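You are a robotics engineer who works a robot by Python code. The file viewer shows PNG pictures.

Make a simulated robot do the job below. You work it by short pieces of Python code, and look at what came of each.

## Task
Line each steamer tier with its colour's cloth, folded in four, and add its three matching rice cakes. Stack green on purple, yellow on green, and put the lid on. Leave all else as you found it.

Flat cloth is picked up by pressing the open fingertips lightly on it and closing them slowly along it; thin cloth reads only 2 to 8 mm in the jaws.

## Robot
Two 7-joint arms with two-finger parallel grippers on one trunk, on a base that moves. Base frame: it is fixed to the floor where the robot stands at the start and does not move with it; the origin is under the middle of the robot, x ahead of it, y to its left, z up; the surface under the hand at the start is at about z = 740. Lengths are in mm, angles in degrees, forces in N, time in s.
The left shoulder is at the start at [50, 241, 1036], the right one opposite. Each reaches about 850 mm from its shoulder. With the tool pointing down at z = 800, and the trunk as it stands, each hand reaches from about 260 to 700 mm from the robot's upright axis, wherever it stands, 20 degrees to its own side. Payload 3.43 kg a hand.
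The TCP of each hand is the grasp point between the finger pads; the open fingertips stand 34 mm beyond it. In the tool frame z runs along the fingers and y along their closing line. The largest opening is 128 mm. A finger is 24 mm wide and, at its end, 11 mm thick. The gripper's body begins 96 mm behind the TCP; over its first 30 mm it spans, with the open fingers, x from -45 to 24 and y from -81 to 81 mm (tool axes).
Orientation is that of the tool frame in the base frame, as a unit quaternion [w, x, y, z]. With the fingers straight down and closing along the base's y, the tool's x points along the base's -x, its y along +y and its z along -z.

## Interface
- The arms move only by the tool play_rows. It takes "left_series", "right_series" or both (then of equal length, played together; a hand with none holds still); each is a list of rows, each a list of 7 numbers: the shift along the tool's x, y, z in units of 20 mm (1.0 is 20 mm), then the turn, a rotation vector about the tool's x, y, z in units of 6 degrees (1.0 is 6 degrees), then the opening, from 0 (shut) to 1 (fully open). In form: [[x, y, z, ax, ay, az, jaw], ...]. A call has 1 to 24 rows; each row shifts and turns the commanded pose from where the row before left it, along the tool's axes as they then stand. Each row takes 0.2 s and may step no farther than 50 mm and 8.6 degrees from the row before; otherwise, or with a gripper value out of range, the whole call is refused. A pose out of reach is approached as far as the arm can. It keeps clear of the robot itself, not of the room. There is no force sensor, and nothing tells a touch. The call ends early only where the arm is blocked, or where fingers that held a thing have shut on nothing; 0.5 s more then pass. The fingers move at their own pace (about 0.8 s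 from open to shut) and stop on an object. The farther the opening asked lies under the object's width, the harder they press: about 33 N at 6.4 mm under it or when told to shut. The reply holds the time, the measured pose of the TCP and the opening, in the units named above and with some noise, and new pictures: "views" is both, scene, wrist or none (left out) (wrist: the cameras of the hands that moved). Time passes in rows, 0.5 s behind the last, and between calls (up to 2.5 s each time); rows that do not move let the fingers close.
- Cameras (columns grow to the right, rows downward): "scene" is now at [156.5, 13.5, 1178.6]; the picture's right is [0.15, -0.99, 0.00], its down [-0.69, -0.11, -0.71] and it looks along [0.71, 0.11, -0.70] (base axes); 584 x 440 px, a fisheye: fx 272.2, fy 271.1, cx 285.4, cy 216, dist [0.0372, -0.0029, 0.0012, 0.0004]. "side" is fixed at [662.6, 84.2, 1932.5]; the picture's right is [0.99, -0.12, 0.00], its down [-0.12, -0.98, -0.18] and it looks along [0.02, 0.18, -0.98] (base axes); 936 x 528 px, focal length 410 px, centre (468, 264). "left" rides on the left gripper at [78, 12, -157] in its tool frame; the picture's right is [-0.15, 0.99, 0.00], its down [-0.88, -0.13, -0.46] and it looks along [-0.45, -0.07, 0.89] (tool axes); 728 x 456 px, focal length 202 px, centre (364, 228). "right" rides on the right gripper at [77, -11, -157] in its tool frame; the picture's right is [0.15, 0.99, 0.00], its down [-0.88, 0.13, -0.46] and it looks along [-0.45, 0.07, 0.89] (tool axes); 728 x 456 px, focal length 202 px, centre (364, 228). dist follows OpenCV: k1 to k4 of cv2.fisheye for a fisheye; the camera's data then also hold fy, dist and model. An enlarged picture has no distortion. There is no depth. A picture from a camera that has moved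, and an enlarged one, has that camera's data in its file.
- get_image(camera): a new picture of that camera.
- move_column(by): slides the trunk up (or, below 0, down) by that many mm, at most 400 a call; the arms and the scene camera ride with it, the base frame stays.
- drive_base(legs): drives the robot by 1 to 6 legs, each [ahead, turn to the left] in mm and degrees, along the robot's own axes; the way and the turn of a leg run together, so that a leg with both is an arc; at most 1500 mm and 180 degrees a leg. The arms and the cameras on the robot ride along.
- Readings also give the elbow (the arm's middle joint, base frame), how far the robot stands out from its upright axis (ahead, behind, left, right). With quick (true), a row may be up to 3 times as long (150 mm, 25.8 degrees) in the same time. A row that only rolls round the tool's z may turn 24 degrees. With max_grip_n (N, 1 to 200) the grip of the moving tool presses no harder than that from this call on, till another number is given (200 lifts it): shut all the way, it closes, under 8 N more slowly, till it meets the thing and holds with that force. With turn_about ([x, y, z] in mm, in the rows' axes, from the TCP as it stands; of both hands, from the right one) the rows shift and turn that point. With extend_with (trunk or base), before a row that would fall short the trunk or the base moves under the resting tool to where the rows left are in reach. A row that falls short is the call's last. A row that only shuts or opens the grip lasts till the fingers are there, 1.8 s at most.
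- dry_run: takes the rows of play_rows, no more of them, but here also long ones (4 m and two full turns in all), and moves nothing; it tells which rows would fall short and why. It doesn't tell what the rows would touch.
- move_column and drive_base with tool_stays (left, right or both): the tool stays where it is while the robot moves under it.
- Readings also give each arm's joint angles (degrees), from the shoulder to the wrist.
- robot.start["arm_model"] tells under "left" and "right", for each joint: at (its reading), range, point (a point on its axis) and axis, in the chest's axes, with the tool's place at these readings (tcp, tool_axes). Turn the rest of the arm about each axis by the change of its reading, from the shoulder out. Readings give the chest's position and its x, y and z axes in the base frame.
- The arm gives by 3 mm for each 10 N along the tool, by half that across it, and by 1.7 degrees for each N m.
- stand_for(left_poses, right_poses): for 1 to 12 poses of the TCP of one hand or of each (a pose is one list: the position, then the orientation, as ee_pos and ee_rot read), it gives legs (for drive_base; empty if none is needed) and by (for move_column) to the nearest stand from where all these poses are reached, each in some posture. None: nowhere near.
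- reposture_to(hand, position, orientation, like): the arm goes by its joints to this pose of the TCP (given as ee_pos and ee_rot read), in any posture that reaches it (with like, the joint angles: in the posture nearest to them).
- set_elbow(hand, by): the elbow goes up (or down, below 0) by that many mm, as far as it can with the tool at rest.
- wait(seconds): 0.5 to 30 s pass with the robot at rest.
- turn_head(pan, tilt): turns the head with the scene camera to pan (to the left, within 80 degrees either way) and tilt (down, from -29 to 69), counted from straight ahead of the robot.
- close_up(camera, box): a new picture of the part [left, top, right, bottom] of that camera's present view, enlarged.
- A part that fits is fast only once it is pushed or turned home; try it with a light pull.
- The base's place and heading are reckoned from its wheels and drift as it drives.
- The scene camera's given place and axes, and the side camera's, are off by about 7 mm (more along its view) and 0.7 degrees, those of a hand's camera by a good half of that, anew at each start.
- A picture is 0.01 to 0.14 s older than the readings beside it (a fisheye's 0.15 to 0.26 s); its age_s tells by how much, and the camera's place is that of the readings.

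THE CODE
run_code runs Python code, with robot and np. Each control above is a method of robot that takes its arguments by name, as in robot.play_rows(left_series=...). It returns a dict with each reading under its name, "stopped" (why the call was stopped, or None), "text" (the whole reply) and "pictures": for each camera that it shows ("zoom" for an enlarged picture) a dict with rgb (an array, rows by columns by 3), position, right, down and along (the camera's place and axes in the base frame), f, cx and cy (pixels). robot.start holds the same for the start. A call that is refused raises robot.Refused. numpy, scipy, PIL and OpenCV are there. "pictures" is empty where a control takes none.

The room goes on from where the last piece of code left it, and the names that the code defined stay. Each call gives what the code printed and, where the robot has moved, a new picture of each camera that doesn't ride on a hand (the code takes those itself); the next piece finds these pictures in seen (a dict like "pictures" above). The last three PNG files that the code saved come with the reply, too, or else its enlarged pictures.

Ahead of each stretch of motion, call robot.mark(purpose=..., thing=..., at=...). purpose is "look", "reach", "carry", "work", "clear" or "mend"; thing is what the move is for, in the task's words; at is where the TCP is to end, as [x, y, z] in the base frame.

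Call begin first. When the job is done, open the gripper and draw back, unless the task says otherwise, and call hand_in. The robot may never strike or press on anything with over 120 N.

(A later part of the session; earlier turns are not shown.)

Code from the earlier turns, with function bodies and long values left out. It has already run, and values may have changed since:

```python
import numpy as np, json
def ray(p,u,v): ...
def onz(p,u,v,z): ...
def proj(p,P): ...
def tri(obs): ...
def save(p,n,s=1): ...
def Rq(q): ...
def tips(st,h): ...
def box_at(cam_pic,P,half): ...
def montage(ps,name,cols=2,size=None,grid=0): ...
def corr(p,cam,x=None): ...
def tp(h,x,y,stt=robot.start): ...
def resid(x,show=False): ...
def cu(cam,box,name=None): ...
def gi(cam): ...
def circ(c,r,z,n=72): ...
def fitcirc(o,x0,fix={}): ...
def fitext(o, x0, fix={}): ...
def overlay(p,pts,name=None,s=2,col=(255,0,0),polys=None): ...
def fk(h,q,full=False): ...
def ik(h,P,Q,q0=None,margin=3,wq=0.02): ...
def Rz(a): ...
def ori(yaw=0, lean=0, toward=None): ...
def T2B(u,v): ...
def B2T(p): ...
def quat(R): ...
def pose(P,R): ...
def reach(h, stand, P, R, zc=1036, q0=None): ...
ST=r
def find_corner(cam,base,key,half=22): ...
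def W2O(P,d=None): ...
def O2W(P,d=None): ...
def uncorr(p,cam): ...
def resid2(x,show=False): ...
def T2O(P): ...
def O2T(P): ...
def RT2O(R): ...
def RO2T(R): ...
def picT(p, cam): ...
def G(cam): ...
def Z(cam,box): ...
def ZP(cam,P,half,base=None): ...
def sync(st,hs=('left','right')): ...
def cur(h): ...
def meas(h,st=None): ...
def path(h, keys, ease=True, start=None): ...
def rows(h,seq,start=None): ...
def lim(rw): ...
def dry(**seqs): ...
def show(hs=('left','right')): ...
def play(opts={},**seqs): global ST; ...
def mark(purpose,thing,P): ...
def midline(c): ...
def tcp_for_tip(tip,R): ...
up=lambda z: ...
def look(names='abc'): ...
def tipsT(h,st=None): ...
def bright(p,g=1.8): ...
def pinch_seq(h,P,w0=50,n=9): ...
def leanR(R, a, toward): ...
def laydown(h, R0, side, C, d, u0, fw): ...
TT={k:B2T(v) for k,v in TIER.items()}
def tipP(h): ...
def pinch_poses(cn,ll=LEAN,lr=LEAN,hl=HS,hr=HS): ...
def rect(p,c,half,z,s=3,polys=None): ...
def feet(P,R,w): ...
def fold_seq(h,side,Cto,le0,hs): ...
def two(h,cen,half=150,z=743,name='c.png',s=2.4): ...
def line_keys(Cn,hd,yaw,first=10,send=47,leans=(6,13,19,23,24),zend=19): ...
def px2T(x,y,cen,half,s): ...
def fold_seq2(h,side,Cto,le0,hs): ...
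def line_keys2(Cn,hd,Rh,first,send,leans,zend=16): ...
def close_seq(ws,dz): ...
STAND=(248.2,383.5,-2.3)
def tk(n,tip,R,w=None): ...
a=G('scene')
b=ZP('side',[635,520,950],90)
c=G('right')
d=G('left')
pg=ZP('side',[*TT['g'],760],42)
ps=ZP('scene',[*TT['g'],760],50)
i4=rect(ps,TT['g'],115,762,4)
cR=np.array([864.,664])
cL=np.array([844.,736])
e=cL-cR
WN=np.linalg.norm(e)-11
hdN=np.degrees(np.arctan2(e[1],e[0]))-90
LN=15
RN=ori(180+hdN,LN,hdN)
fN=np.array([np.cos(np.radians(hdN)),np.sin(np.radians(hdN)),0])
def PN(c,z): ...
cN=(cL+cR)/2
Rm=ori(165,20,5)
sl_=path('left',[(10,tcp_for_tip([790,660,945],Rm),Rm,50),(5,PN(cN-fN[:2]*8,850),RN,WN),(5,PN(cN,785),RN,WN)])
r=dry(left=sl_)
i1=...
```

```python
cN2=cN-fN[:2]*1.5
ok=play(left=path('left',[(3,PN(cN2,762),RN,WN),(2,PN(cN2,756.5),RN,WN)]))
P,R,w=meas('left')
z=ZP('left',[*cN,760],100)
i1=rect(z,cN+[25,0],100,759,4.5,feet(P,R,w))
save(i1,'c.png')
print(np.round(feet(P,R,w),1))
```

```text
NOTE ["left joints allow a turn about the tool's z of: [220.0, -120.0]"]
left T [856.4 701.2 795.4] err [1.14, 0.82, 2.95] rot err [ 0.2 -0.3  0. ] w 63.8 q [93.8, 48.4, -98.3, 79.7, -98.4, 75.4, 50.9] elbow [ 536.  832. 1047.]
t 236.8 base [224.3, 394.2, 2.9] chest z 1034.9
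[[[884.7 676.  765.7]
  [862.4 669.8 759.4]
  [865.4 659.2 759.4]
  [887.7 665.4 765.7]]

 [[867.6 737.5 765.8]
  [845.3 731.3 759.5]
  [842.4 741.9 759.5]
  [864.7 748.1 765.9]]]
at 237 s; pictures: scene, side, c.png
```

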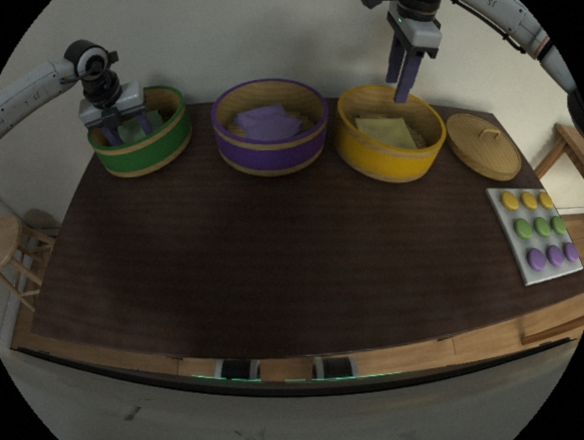

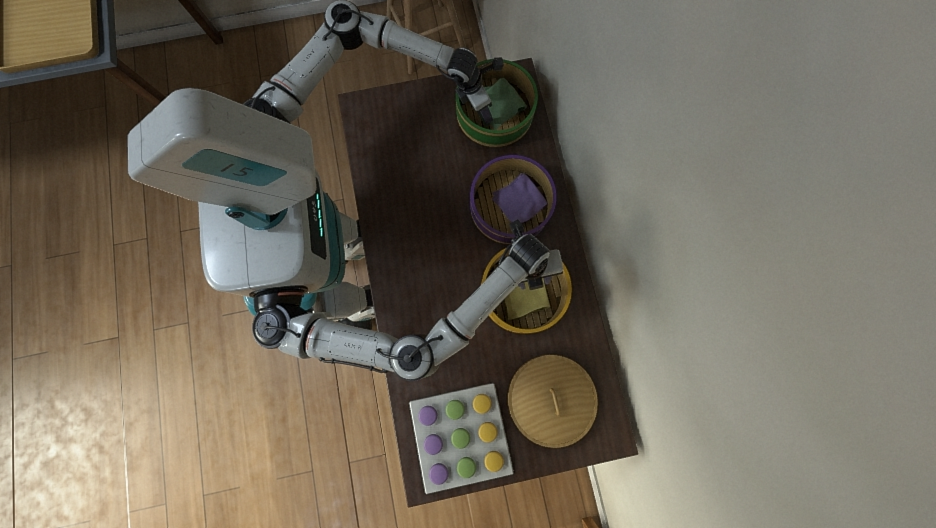

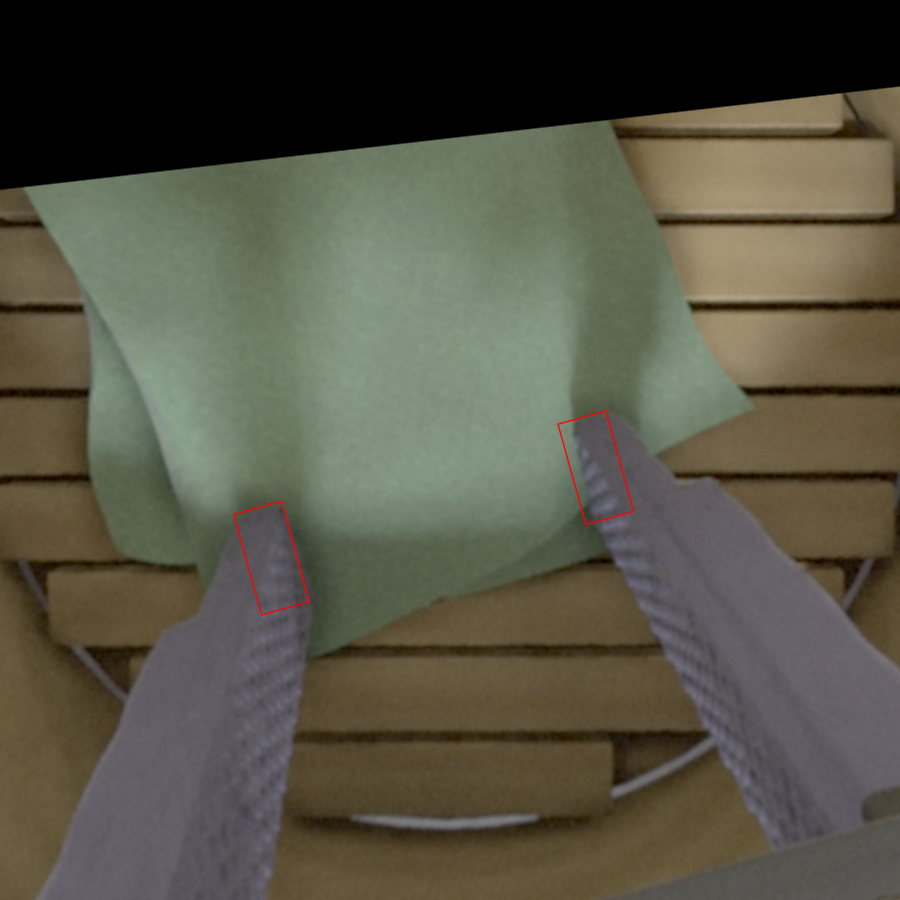

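```python
dN=np.array([np.cos(np.radians(30)),np.sin(np.radians(30))])
mark('mend','green cloth',PN(cN2+dN*26,757))
ok=play(left=path('left',[(5,PN(cN2+dN*16,757.0),RN,WN)]))
P,R,w=meas('left')
z=ZP('left',[*(cN+[30,0]),760],115)
i1=rect(z,cN+[25,0],100,759,4.5,feet(P,R,w))
i2=rect(ZP('side',[*TT['g'],760],42),TT['g'],112.5,760,4,feet(P,R,w))
montage([i1,i2],'c.png')
```

```text
NOTE ["left joints allow a turn about the tool's z of: [220.0, -120.0]"]
left T [870.2 708.5 795.4] err [1.12, 0.18, 2.45] rot err [ 0.2 -0.1 -0.1] w 63.7 q [93.4, 46.7, -97.8, 74.7, -97.5, 75.2, 47.6] elbow [ 543.  825. 1045.]
t 238.1 base [224.3, 394.2, 2.9] chest z 1034.8
c.png tile 900 900
at 238 s; pictures: scene, side, c.png
```

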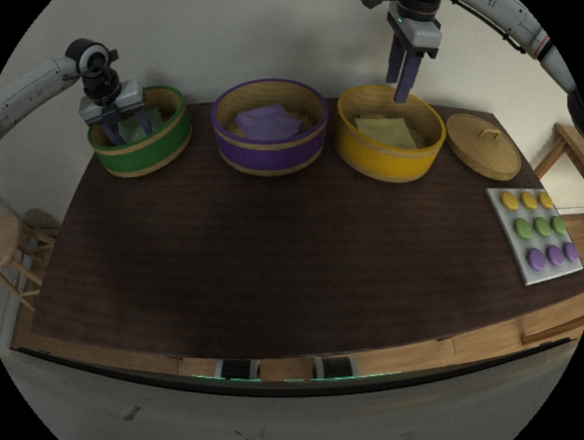

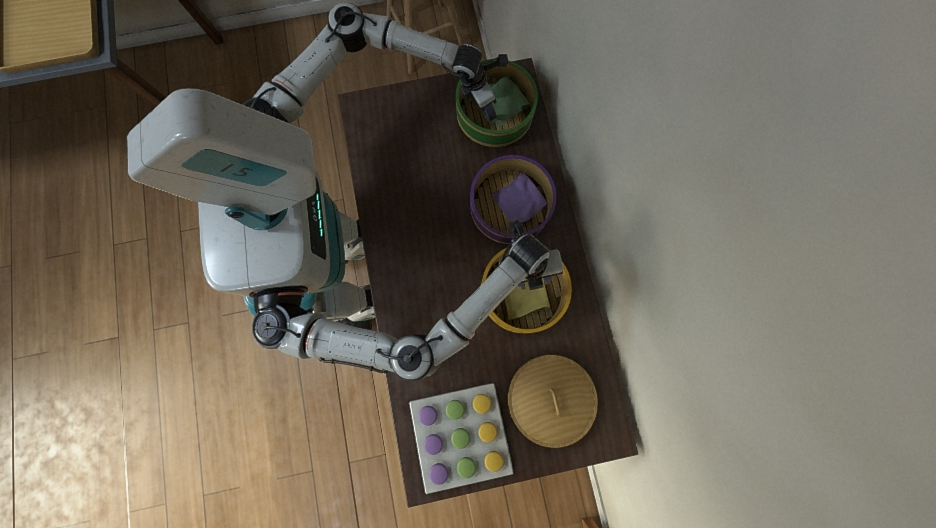

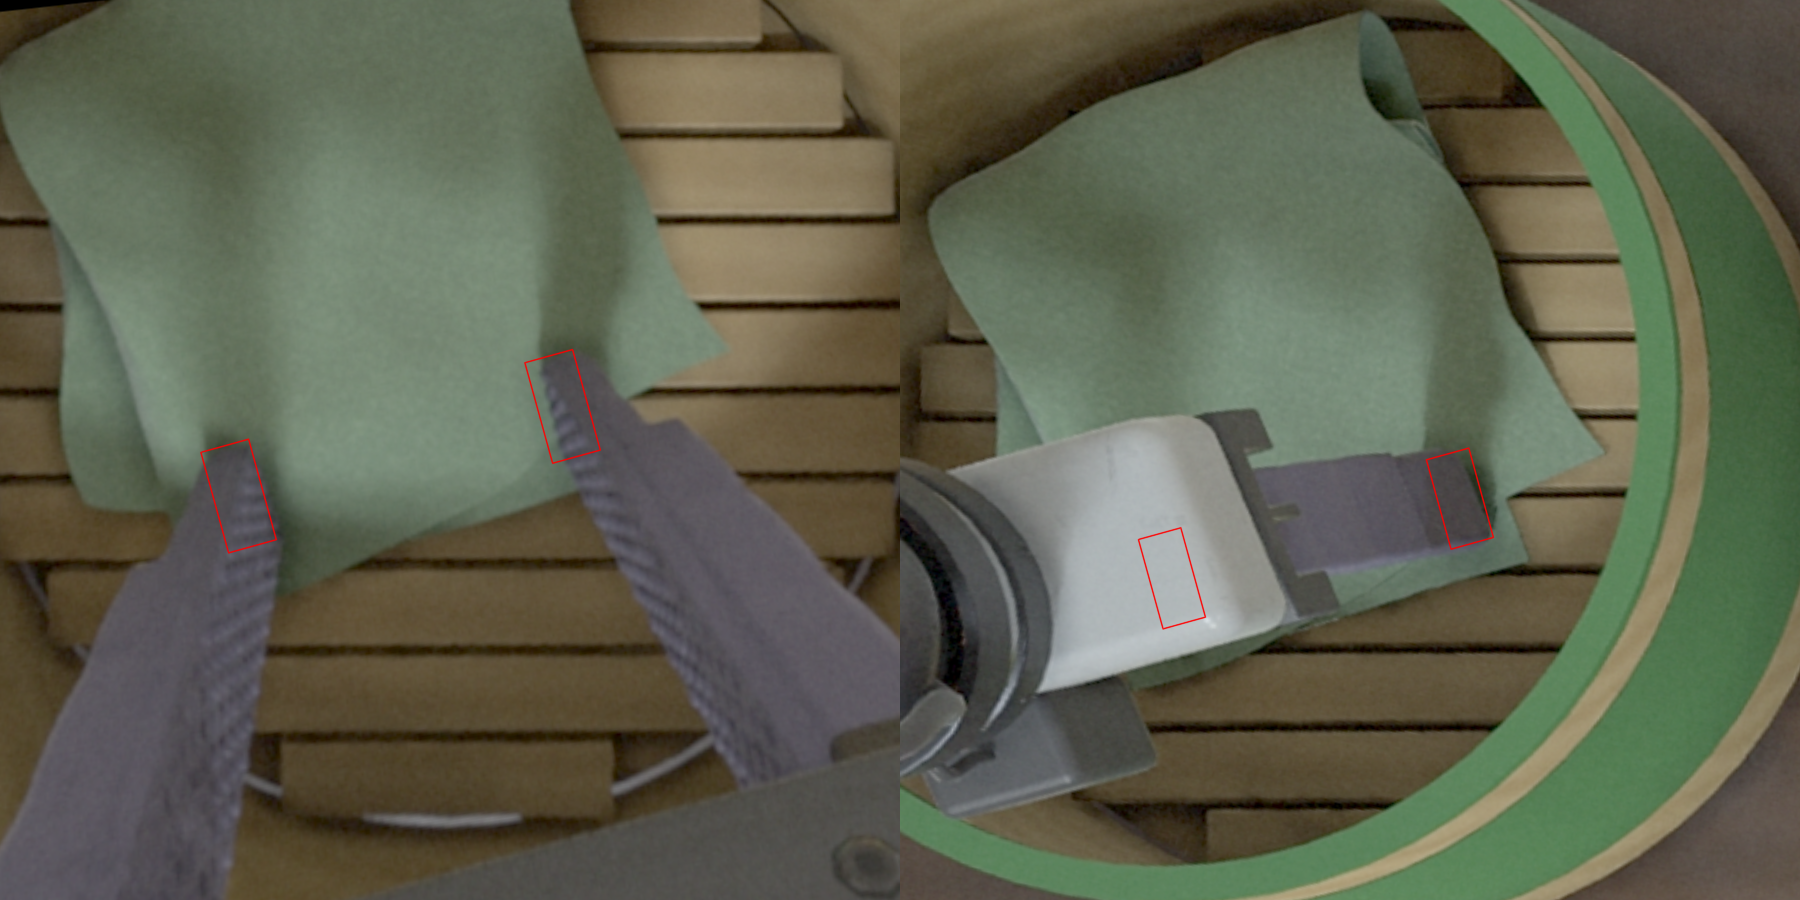

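```python
P0,R0,_=cur('left')
ok=play(left=[(P0,R0,w) for w in np.linspace(WN,17,11)[1:]])
P,R,w=meas('left')
z=ZP('left',[*(cN+[30,0]),760],100)
i1=rect(z,cN+[25,0],100,759,4.5,feet(P,R,w))
i2=rect(ZP('side',[*TT['g'],760],42),TT['g'],112.5,760,4,feet(P,R,w))
montage([i1,i2],'c.png')
```

```text
NOTE ["left joints allow a turn about the tool's z of: [220.0, -120.0]"]
left T [870.5 708.1 796.2] err [1.38, -0.25, 3.25] rot err [-0.1 -0.2 -0.2] w 16.3 q [93.3, 46.8, -97.6, 74.9, -97.5, 75.0, 47.3] elbow [ 543.  825. 1045.]
t 242.4 base [224.3, 394.2, 2.9] chest z 1034.8
c.png tile 900 900
at 242 s; pictures: scene, side, c.png
```

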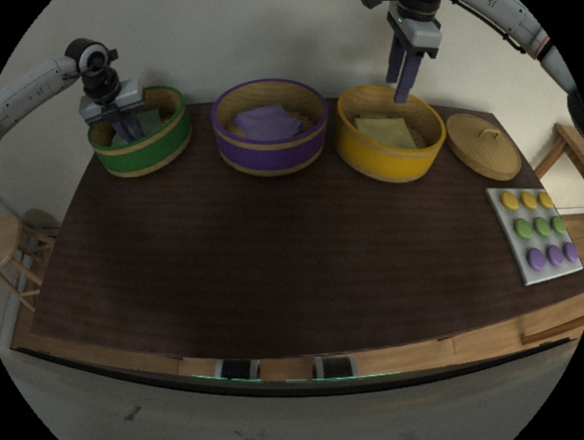

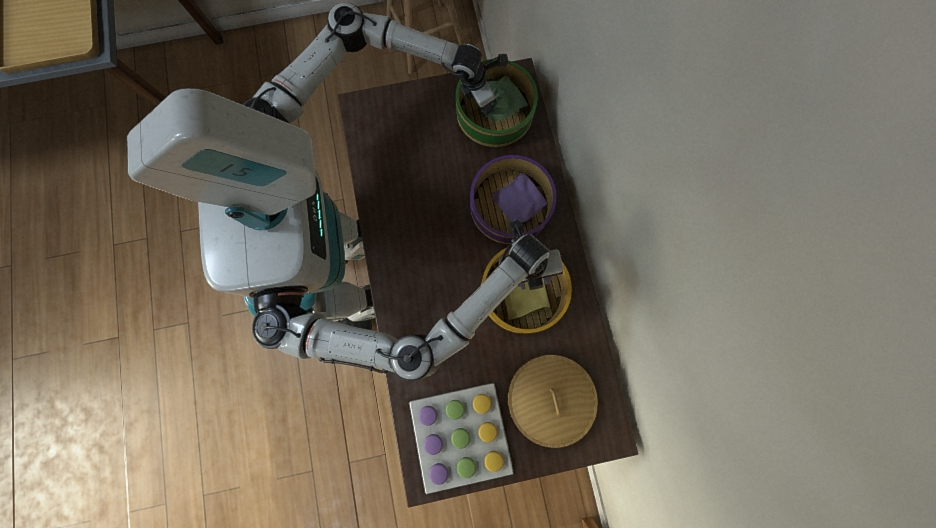

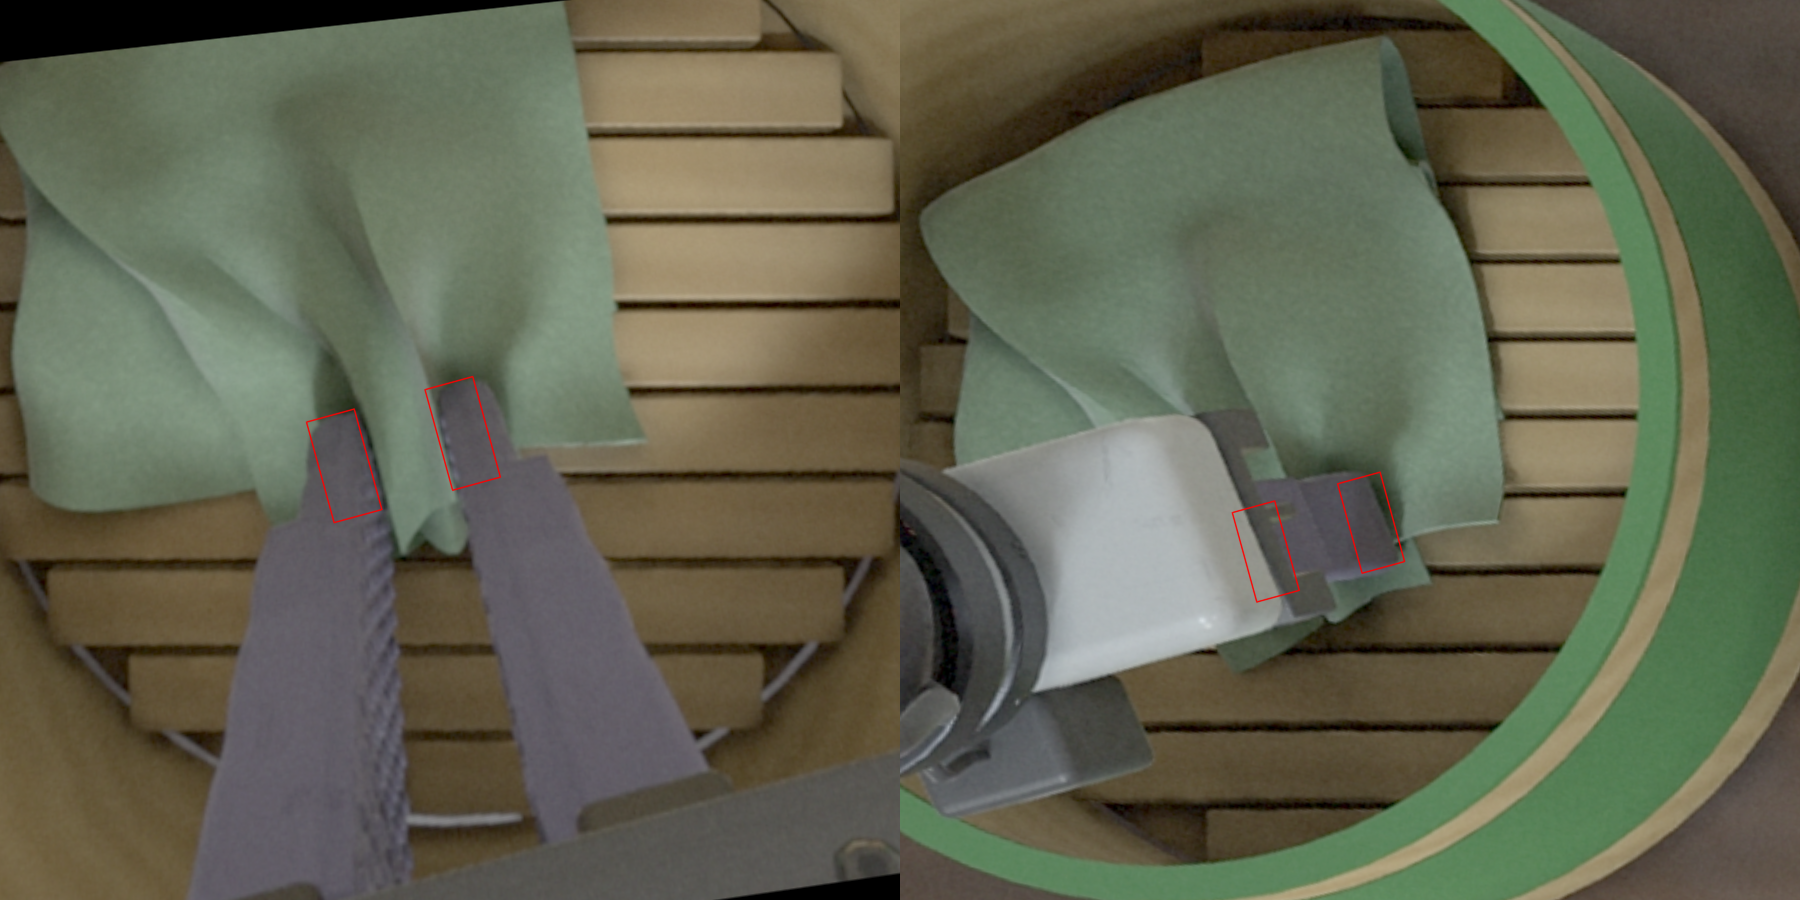

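```python
ok=play(opts=dict(max_grip_n=15),left=[(P0+up(.8),R0,w) for w in (11,6,0,0,0)])
wv=meas('left')[2]
if wv>2.2:
    ok=play(left=path('left',[(6,P0+up(70)-fN*12,R0,0)]))
P,R,w=meas('left')
z=ZP('left',tipP('left'),120)
montage([bright(z),bright(ZP('side',[*TT['g'],790],48)),bright(ZP('scene',[*TT['g'],790],60))],'c.png')
```

```text
NOTE ["left joints allow a turn about the tool's z of: [220.0, -120.0]"]
left T [870.2 708.4 796.2] err [1.11, 0.08, 2.45] rot err [-0.  -0.2 -0.1] w 4.0 q [93.3, 46.9, -97.5, 75.0, -97.7, 75.1, 47.6] elbow [ 543.  826. 1045.]
t 245.1 base [224.3, 394.2, 2.9] chest z 1034.8
NOTE ["left joints allow a turn about the tool's z of: [220.0, -120.0]"]
left T [858.3 706.2 863.6] err [0.72, 1.08, 0.65] rot err [0. 0. 0.] w 4.0 q [99.6, 48.2, -94.8, 77.7, -95.3, 83.5, 47.7] elbow [ 535.  831. 1070.]
t 246.7 base [224.3, 394.2, 2.9] chest z 1034.8
c.png tile 936 584
at 247 s; pictures: scene, side, c.png
```

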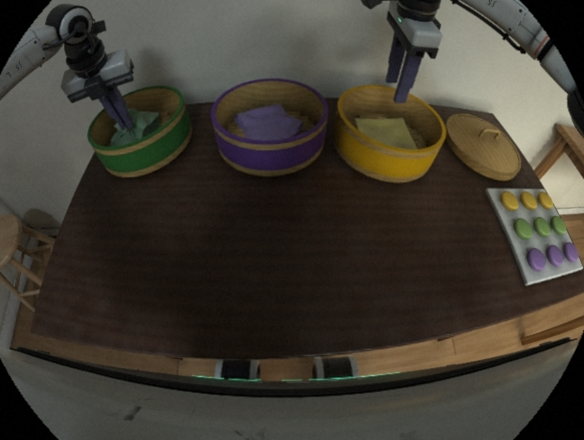

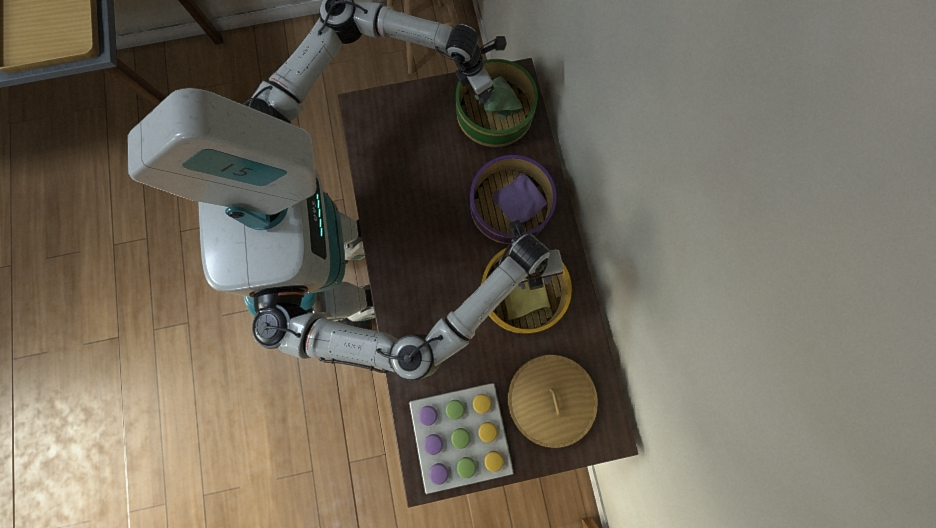

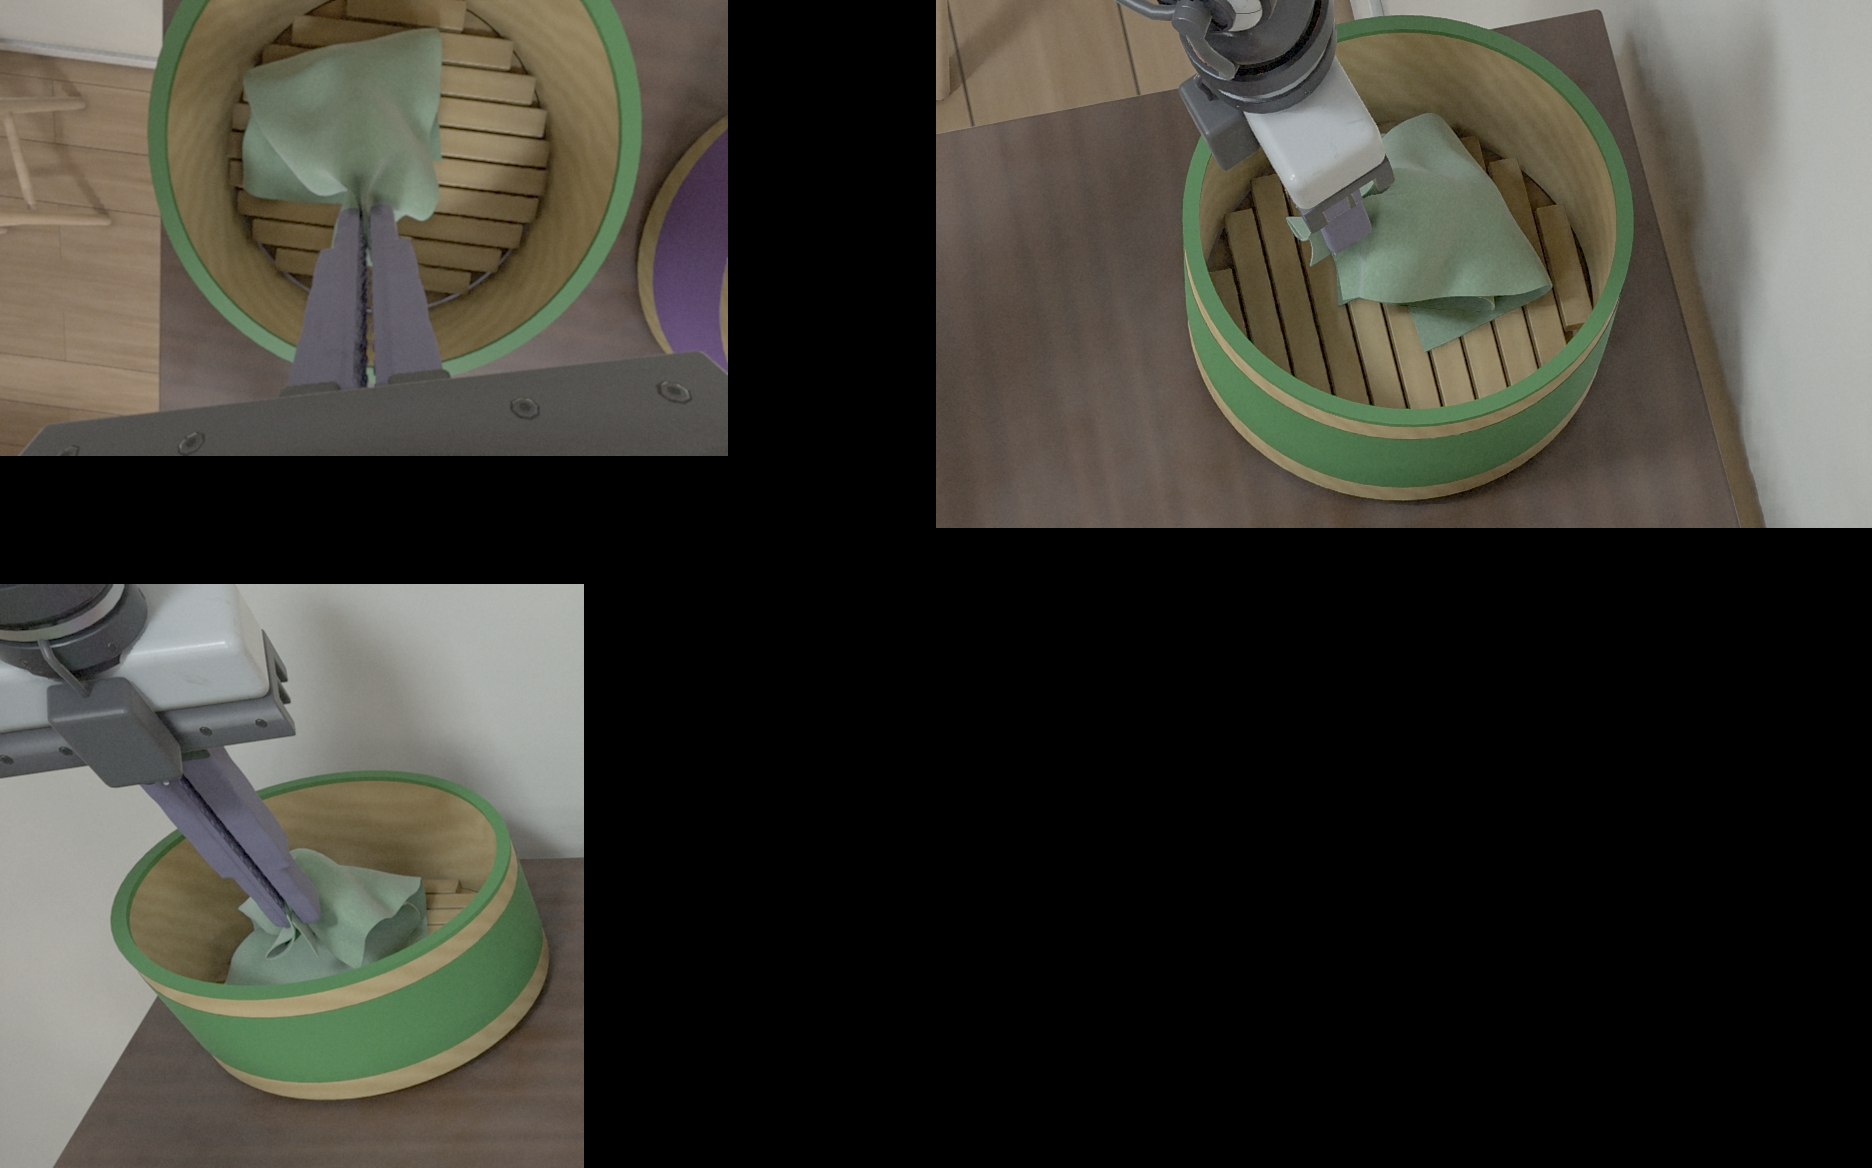

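```python
R1=ori(180+hdN,11,hdN)
sl_=path('left',[tk(9,[868,700,975],R1)])
r=dry(left=sl_)
mark('mend','green cloth',sl_[-1][0])
if 'every row is in reach' in r['text']:
    ok=play(left=sl_)
    z=ZP('left',tipP('left')-up(100),130)
    montage([bright(z),bright(ZP('side',[880,700,860],60)),bright(ZP('scene',[880,700,870],75))],'c.png')
```

```text
left 9 rows, max step (np.float64(21.0), np.float64(0.6))
every row is in reach
NOTE ["left joints allow a turn about the tool's z of: [210.0, -130.0]"]
left T [ 861.7  698.3 1009.5] err [-0.01, -0.01, 1.12] rot err [-0.  -0.2 -0.1] w 4.0 q [112.0, 37.1, -89.8, 57.5, -89.3, 101.9, 37.7] elbow [ 555.  784. 1132.]
t 248.9 base [224.3, 394.2, 2.9] chest z 1034.8
c.png tile 936 584
at 250 s; pictures: scene, side, c.png
```

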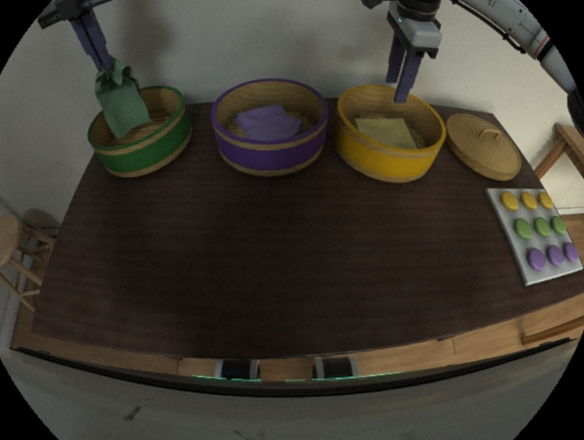

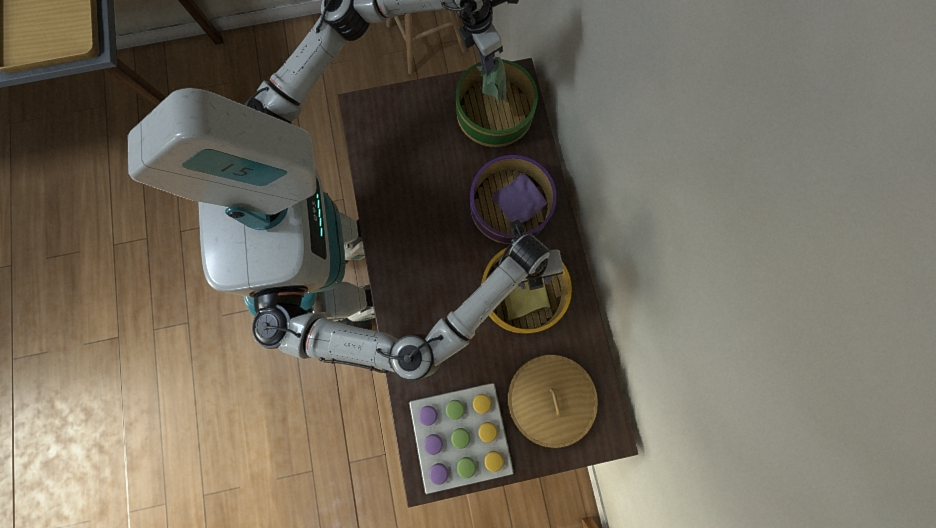

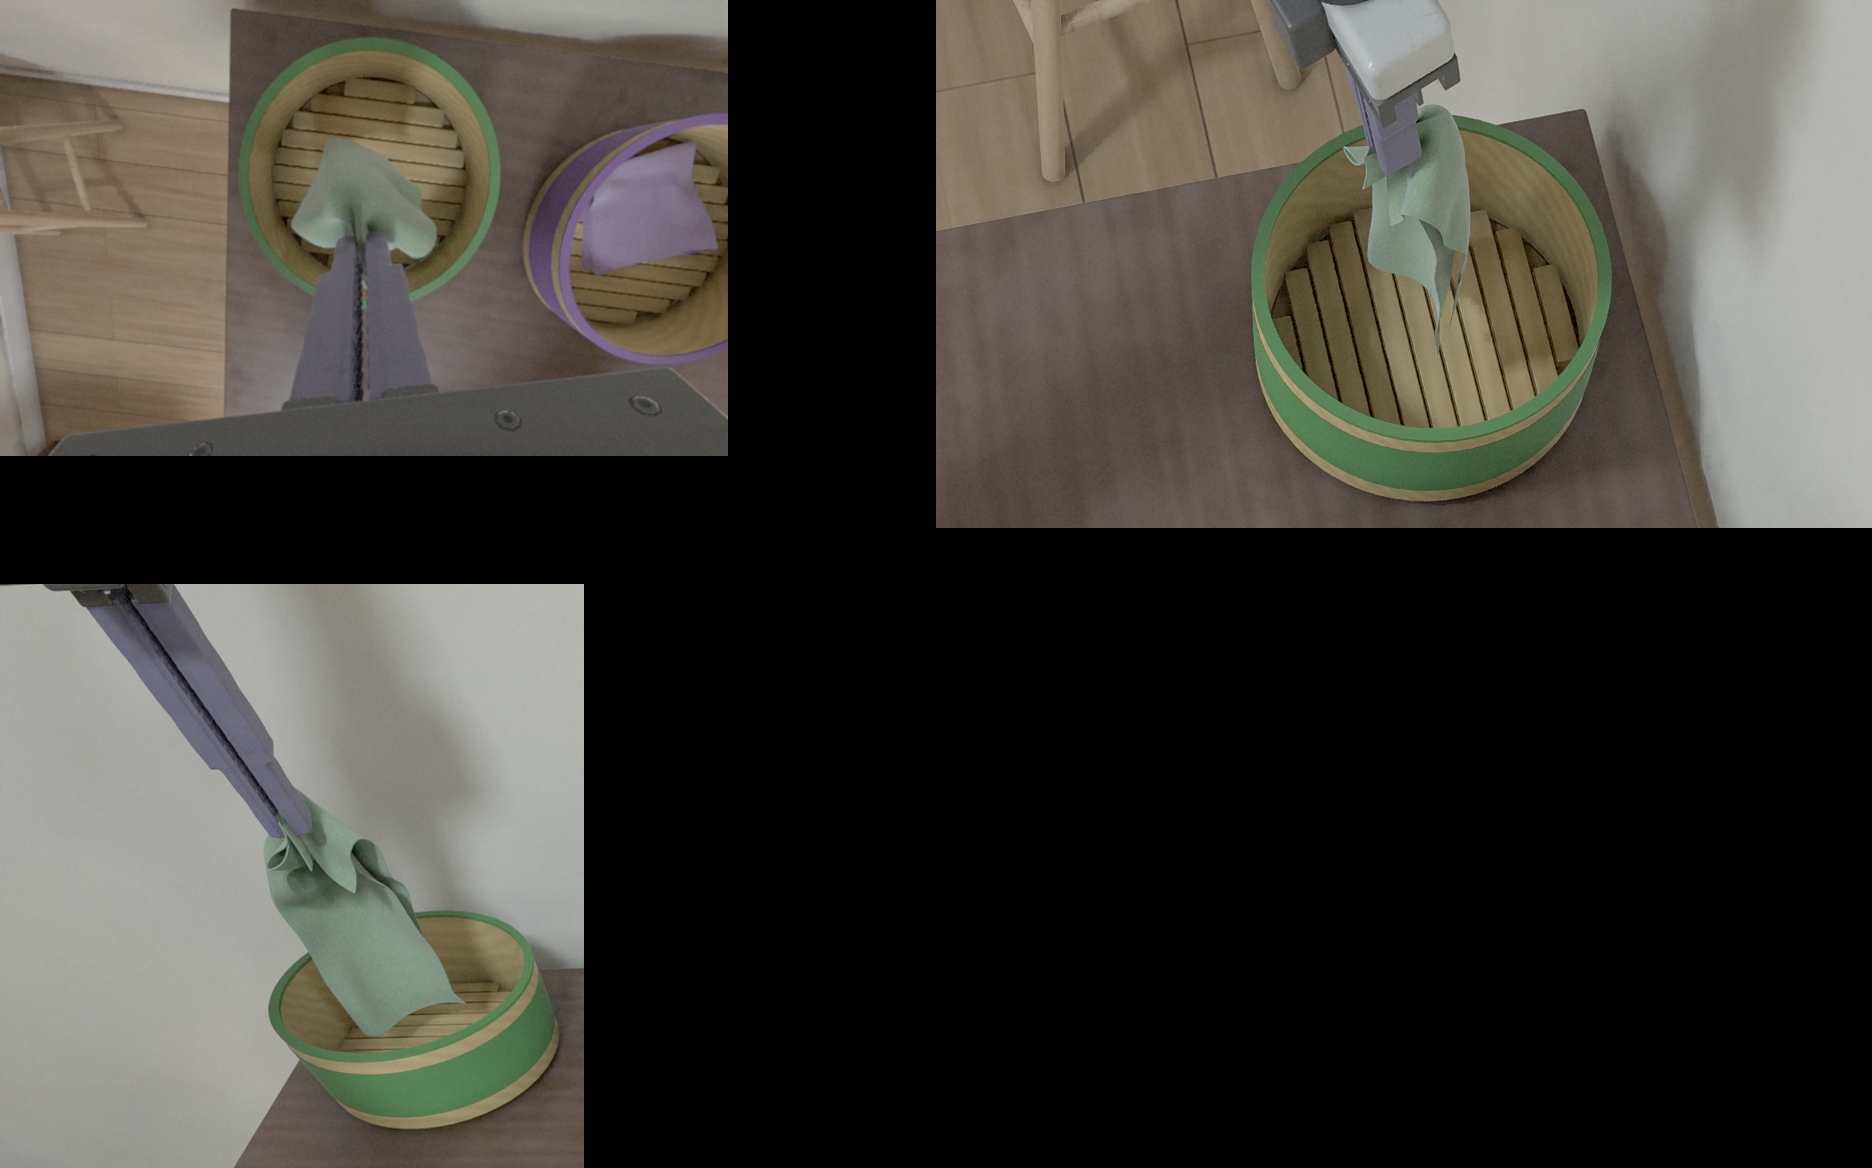

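```python
a=ZP('side',[885,700,860],26);b=ZP('scene',[885,700,865],48)
c=G('right')
save(bright(a),'c.png',1.6);save(bright(b),'d.png',1.7)
print(proj(c,np.array([[885,700,860.]])))
```

```text
[[ 102.3 1638.2]]
at 251 s; pictures: c.png, d.png
```

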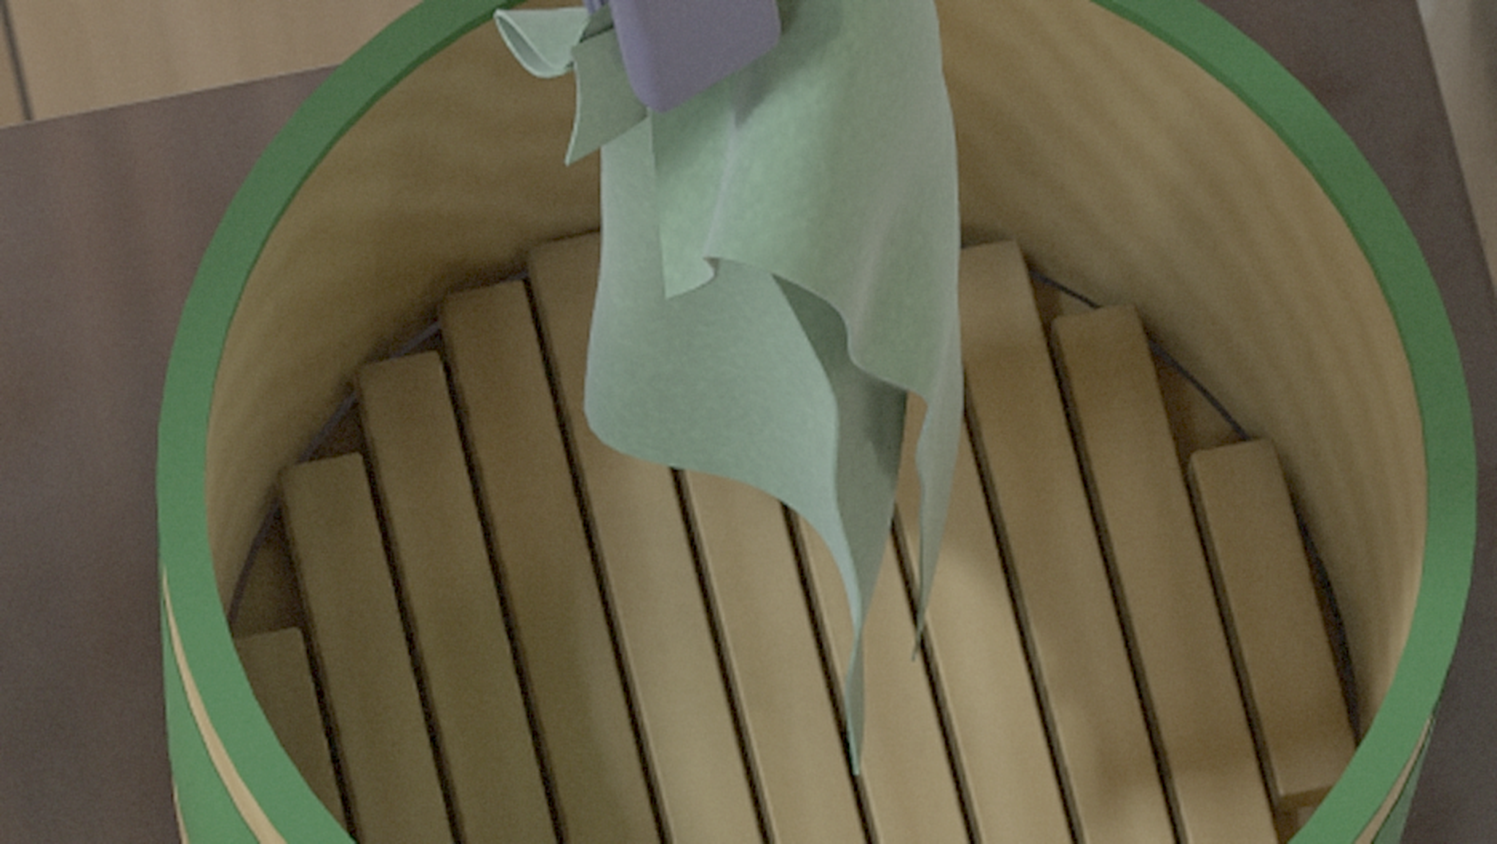

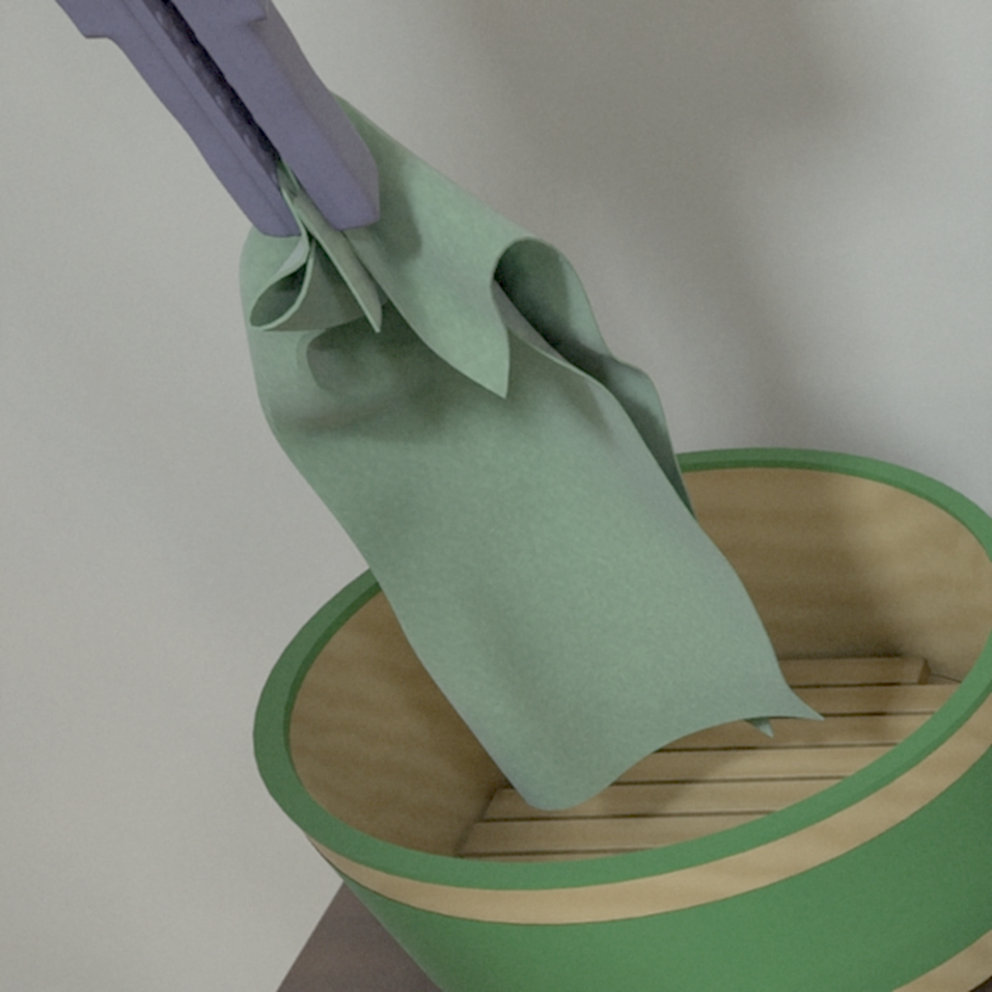

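```python
pts={'L3':((856,773),(822,718)),'L4':((914,660),(772,737)),'foldB':((590,420),(555,808)),'L1':((667,297),(505,398)),'L2':((567,165),(379,332)),'foldT':((498,15),(252,322))}
for k,(s_,c_) in pts.items():
    try: print(k,tri([(a,np.array(s_)/1.6),(b,np.array(c_)/1.7)]))
    except Exception as e: print(k,e)
print(tipP('left'))
```

```text
L3 not enough values to unpack (expected 3, got 2)
L4 not enough values to unpack (expected 3, got 2)
foldB not enough values to unpack (expected 3, got 2)
L1 not enough values to unpack (expected 3, got 2)
L2 not enough values to unpack (expected 3, got 2)
foldT not enough values to unpack (expected 3, got 2)
[868.1 700.  976.1]
at 251 s; pictures: none, as the robot has not moved
```

```python
for k,(s_,c_) in pts.items():
    print(k,tri([(a,*(np.array(s_)/1.6)),(b,*(np.array(c_)/1.7))]))
```

```text
L3 (array([901.2, 662.5, 801.3]), [np.float64(0.553559214912268), np.float64(0.5535592149123715)])
L4 (array([921.7, 695.5, 779.4]), [np.float64(0.5568040582520982), np.float64(0.5568040582517585)])
foldB (array([870. , 750.4, 790.6]), [np.float64(0.42362878325041375), np.float64(0.42362878325018805)])
L1 (array([862.8, 681.5, 929.1]), [np.float64(0.9393586757143643), np.float64(0.9393586757144772)])
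L2 (array([847.2, 692.7, 953. ]), [np.float64(0.8644494396825358), np.float64(0.8644494396824748)])
foldT (array([841. , 717.5, 958.7]), [np.float64(1.1288214700178572), np.float64(1.1288214700178418)])
at 251 s; pictures: none, as the robot has not moved
```

```python
RLc=ori(165,20,-15)
RRg=ori(-100,58,80)
tipL=np.array([655,475,1045.]);tipR=np.array([640,330,915.])
print(reach('left',STAND,tcp_for_tip(tipL,RLc),RLc,q0=ST['left_joint angles']))
for t in (tipR,[665,440,865],[640,330,1090]):
    print(reach('right',STAND,tcp_for_tip(t,RRg),RRg,q0=ST['right_joint angles']))
sl_=path('left',[tk(5,[845,685,1045],ori(193,15,12)),tk(14,tipL,RLc),(2,None,None,None)])
Rm=ori(-92,16,30)
sr_=path('right',[tk(6,[800,150,935],Rm,40),tk(15,tipR,RRg,30)])
r=dry(left=sl_,right=sr_)
```

```text
(array([141.,  36., -98., 109., -61.,  89.,  60.]), np.float64(0.0), 388)
(array([ 91.,  65., -87., 126., -58.,  41., -35.]), np.float64(0.0), 315)
(array([ 73.,  42., -76., 119., -90.,  41., -12.]), np.float64(0.0), 346)
(array([110.,  58., -75., 113., -46.,  60., -22.]), np.float64(0.0), 371)
left 21 rows, max step (np.float64(28.3), np.float64(2.8))
right 21 rows, max step (np.float64(18.9), np.float64(4.1))
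every row is in reach
at 251 s; pictures: scene, side
```

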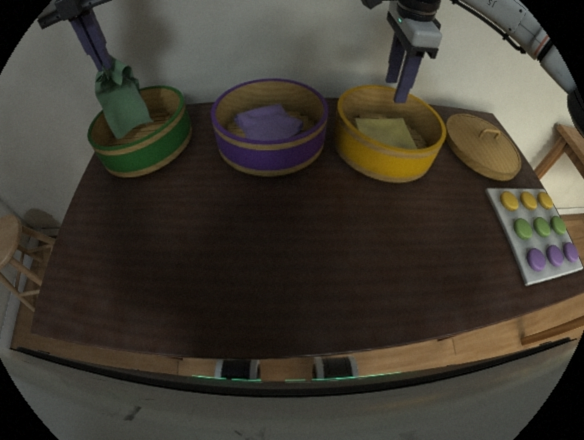

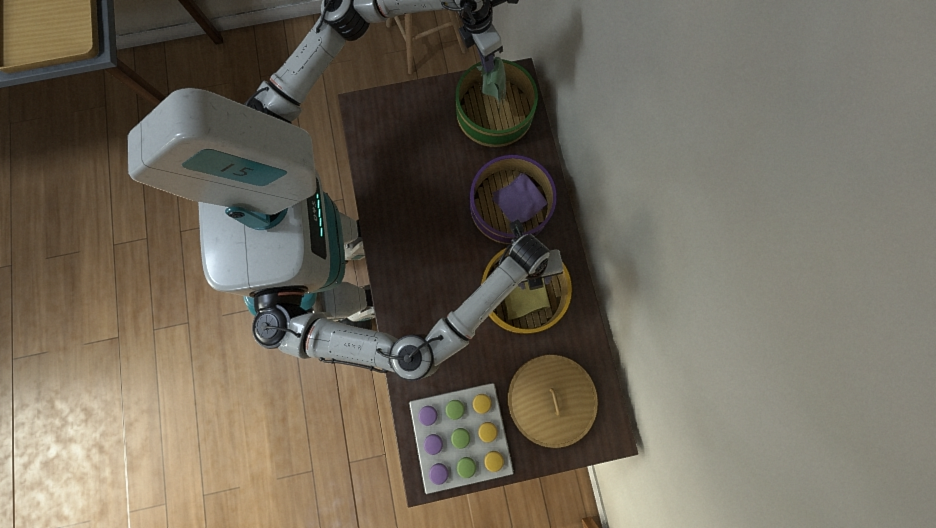

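```python
mark('mend','green cloth',sl_[-1][0])
ok=play(left=sl_,right=sr_)
X=np.array([660,425,865.])
a=ZP('side',X+up(50),45);b=ZP('scene',X+up(40),95);c=ZP('right',X,110)
montage([bright(a),bright(b),bright(c)],'c.png')
```

```text
NOTE ["left joints allow a turn about the tool's z of: [240.0, -130.0]", "right joints allow a turn about the tool's z of: [250.0, -140.0]"]
left T [ 644.5  477.9 1077.2] err [0.7, -0.1, 0.25] rot err [ 0.1  0.2 -0. ] w 3.8 q [127.3, 35.4, -80.9, 108.1, -68.6, 99.5, 64.5] elbow [ 522.  778. 1198.]
right T [635.9 301.2 933.4] err [0.87, -0.45, 0.38] rot err [-0.  -0.1  0.1] w 31.4 q [78.4, 64.1, -72.0, 125.0, -63.3, 46.3, -31.3] elbow [ 426. -136. 1011.]
t 255.5 base [224.3, 394.2, 2.9] chest z 1035.8
c.png tile 936 584
at 256 s; pictures: scene, side, c.png
```

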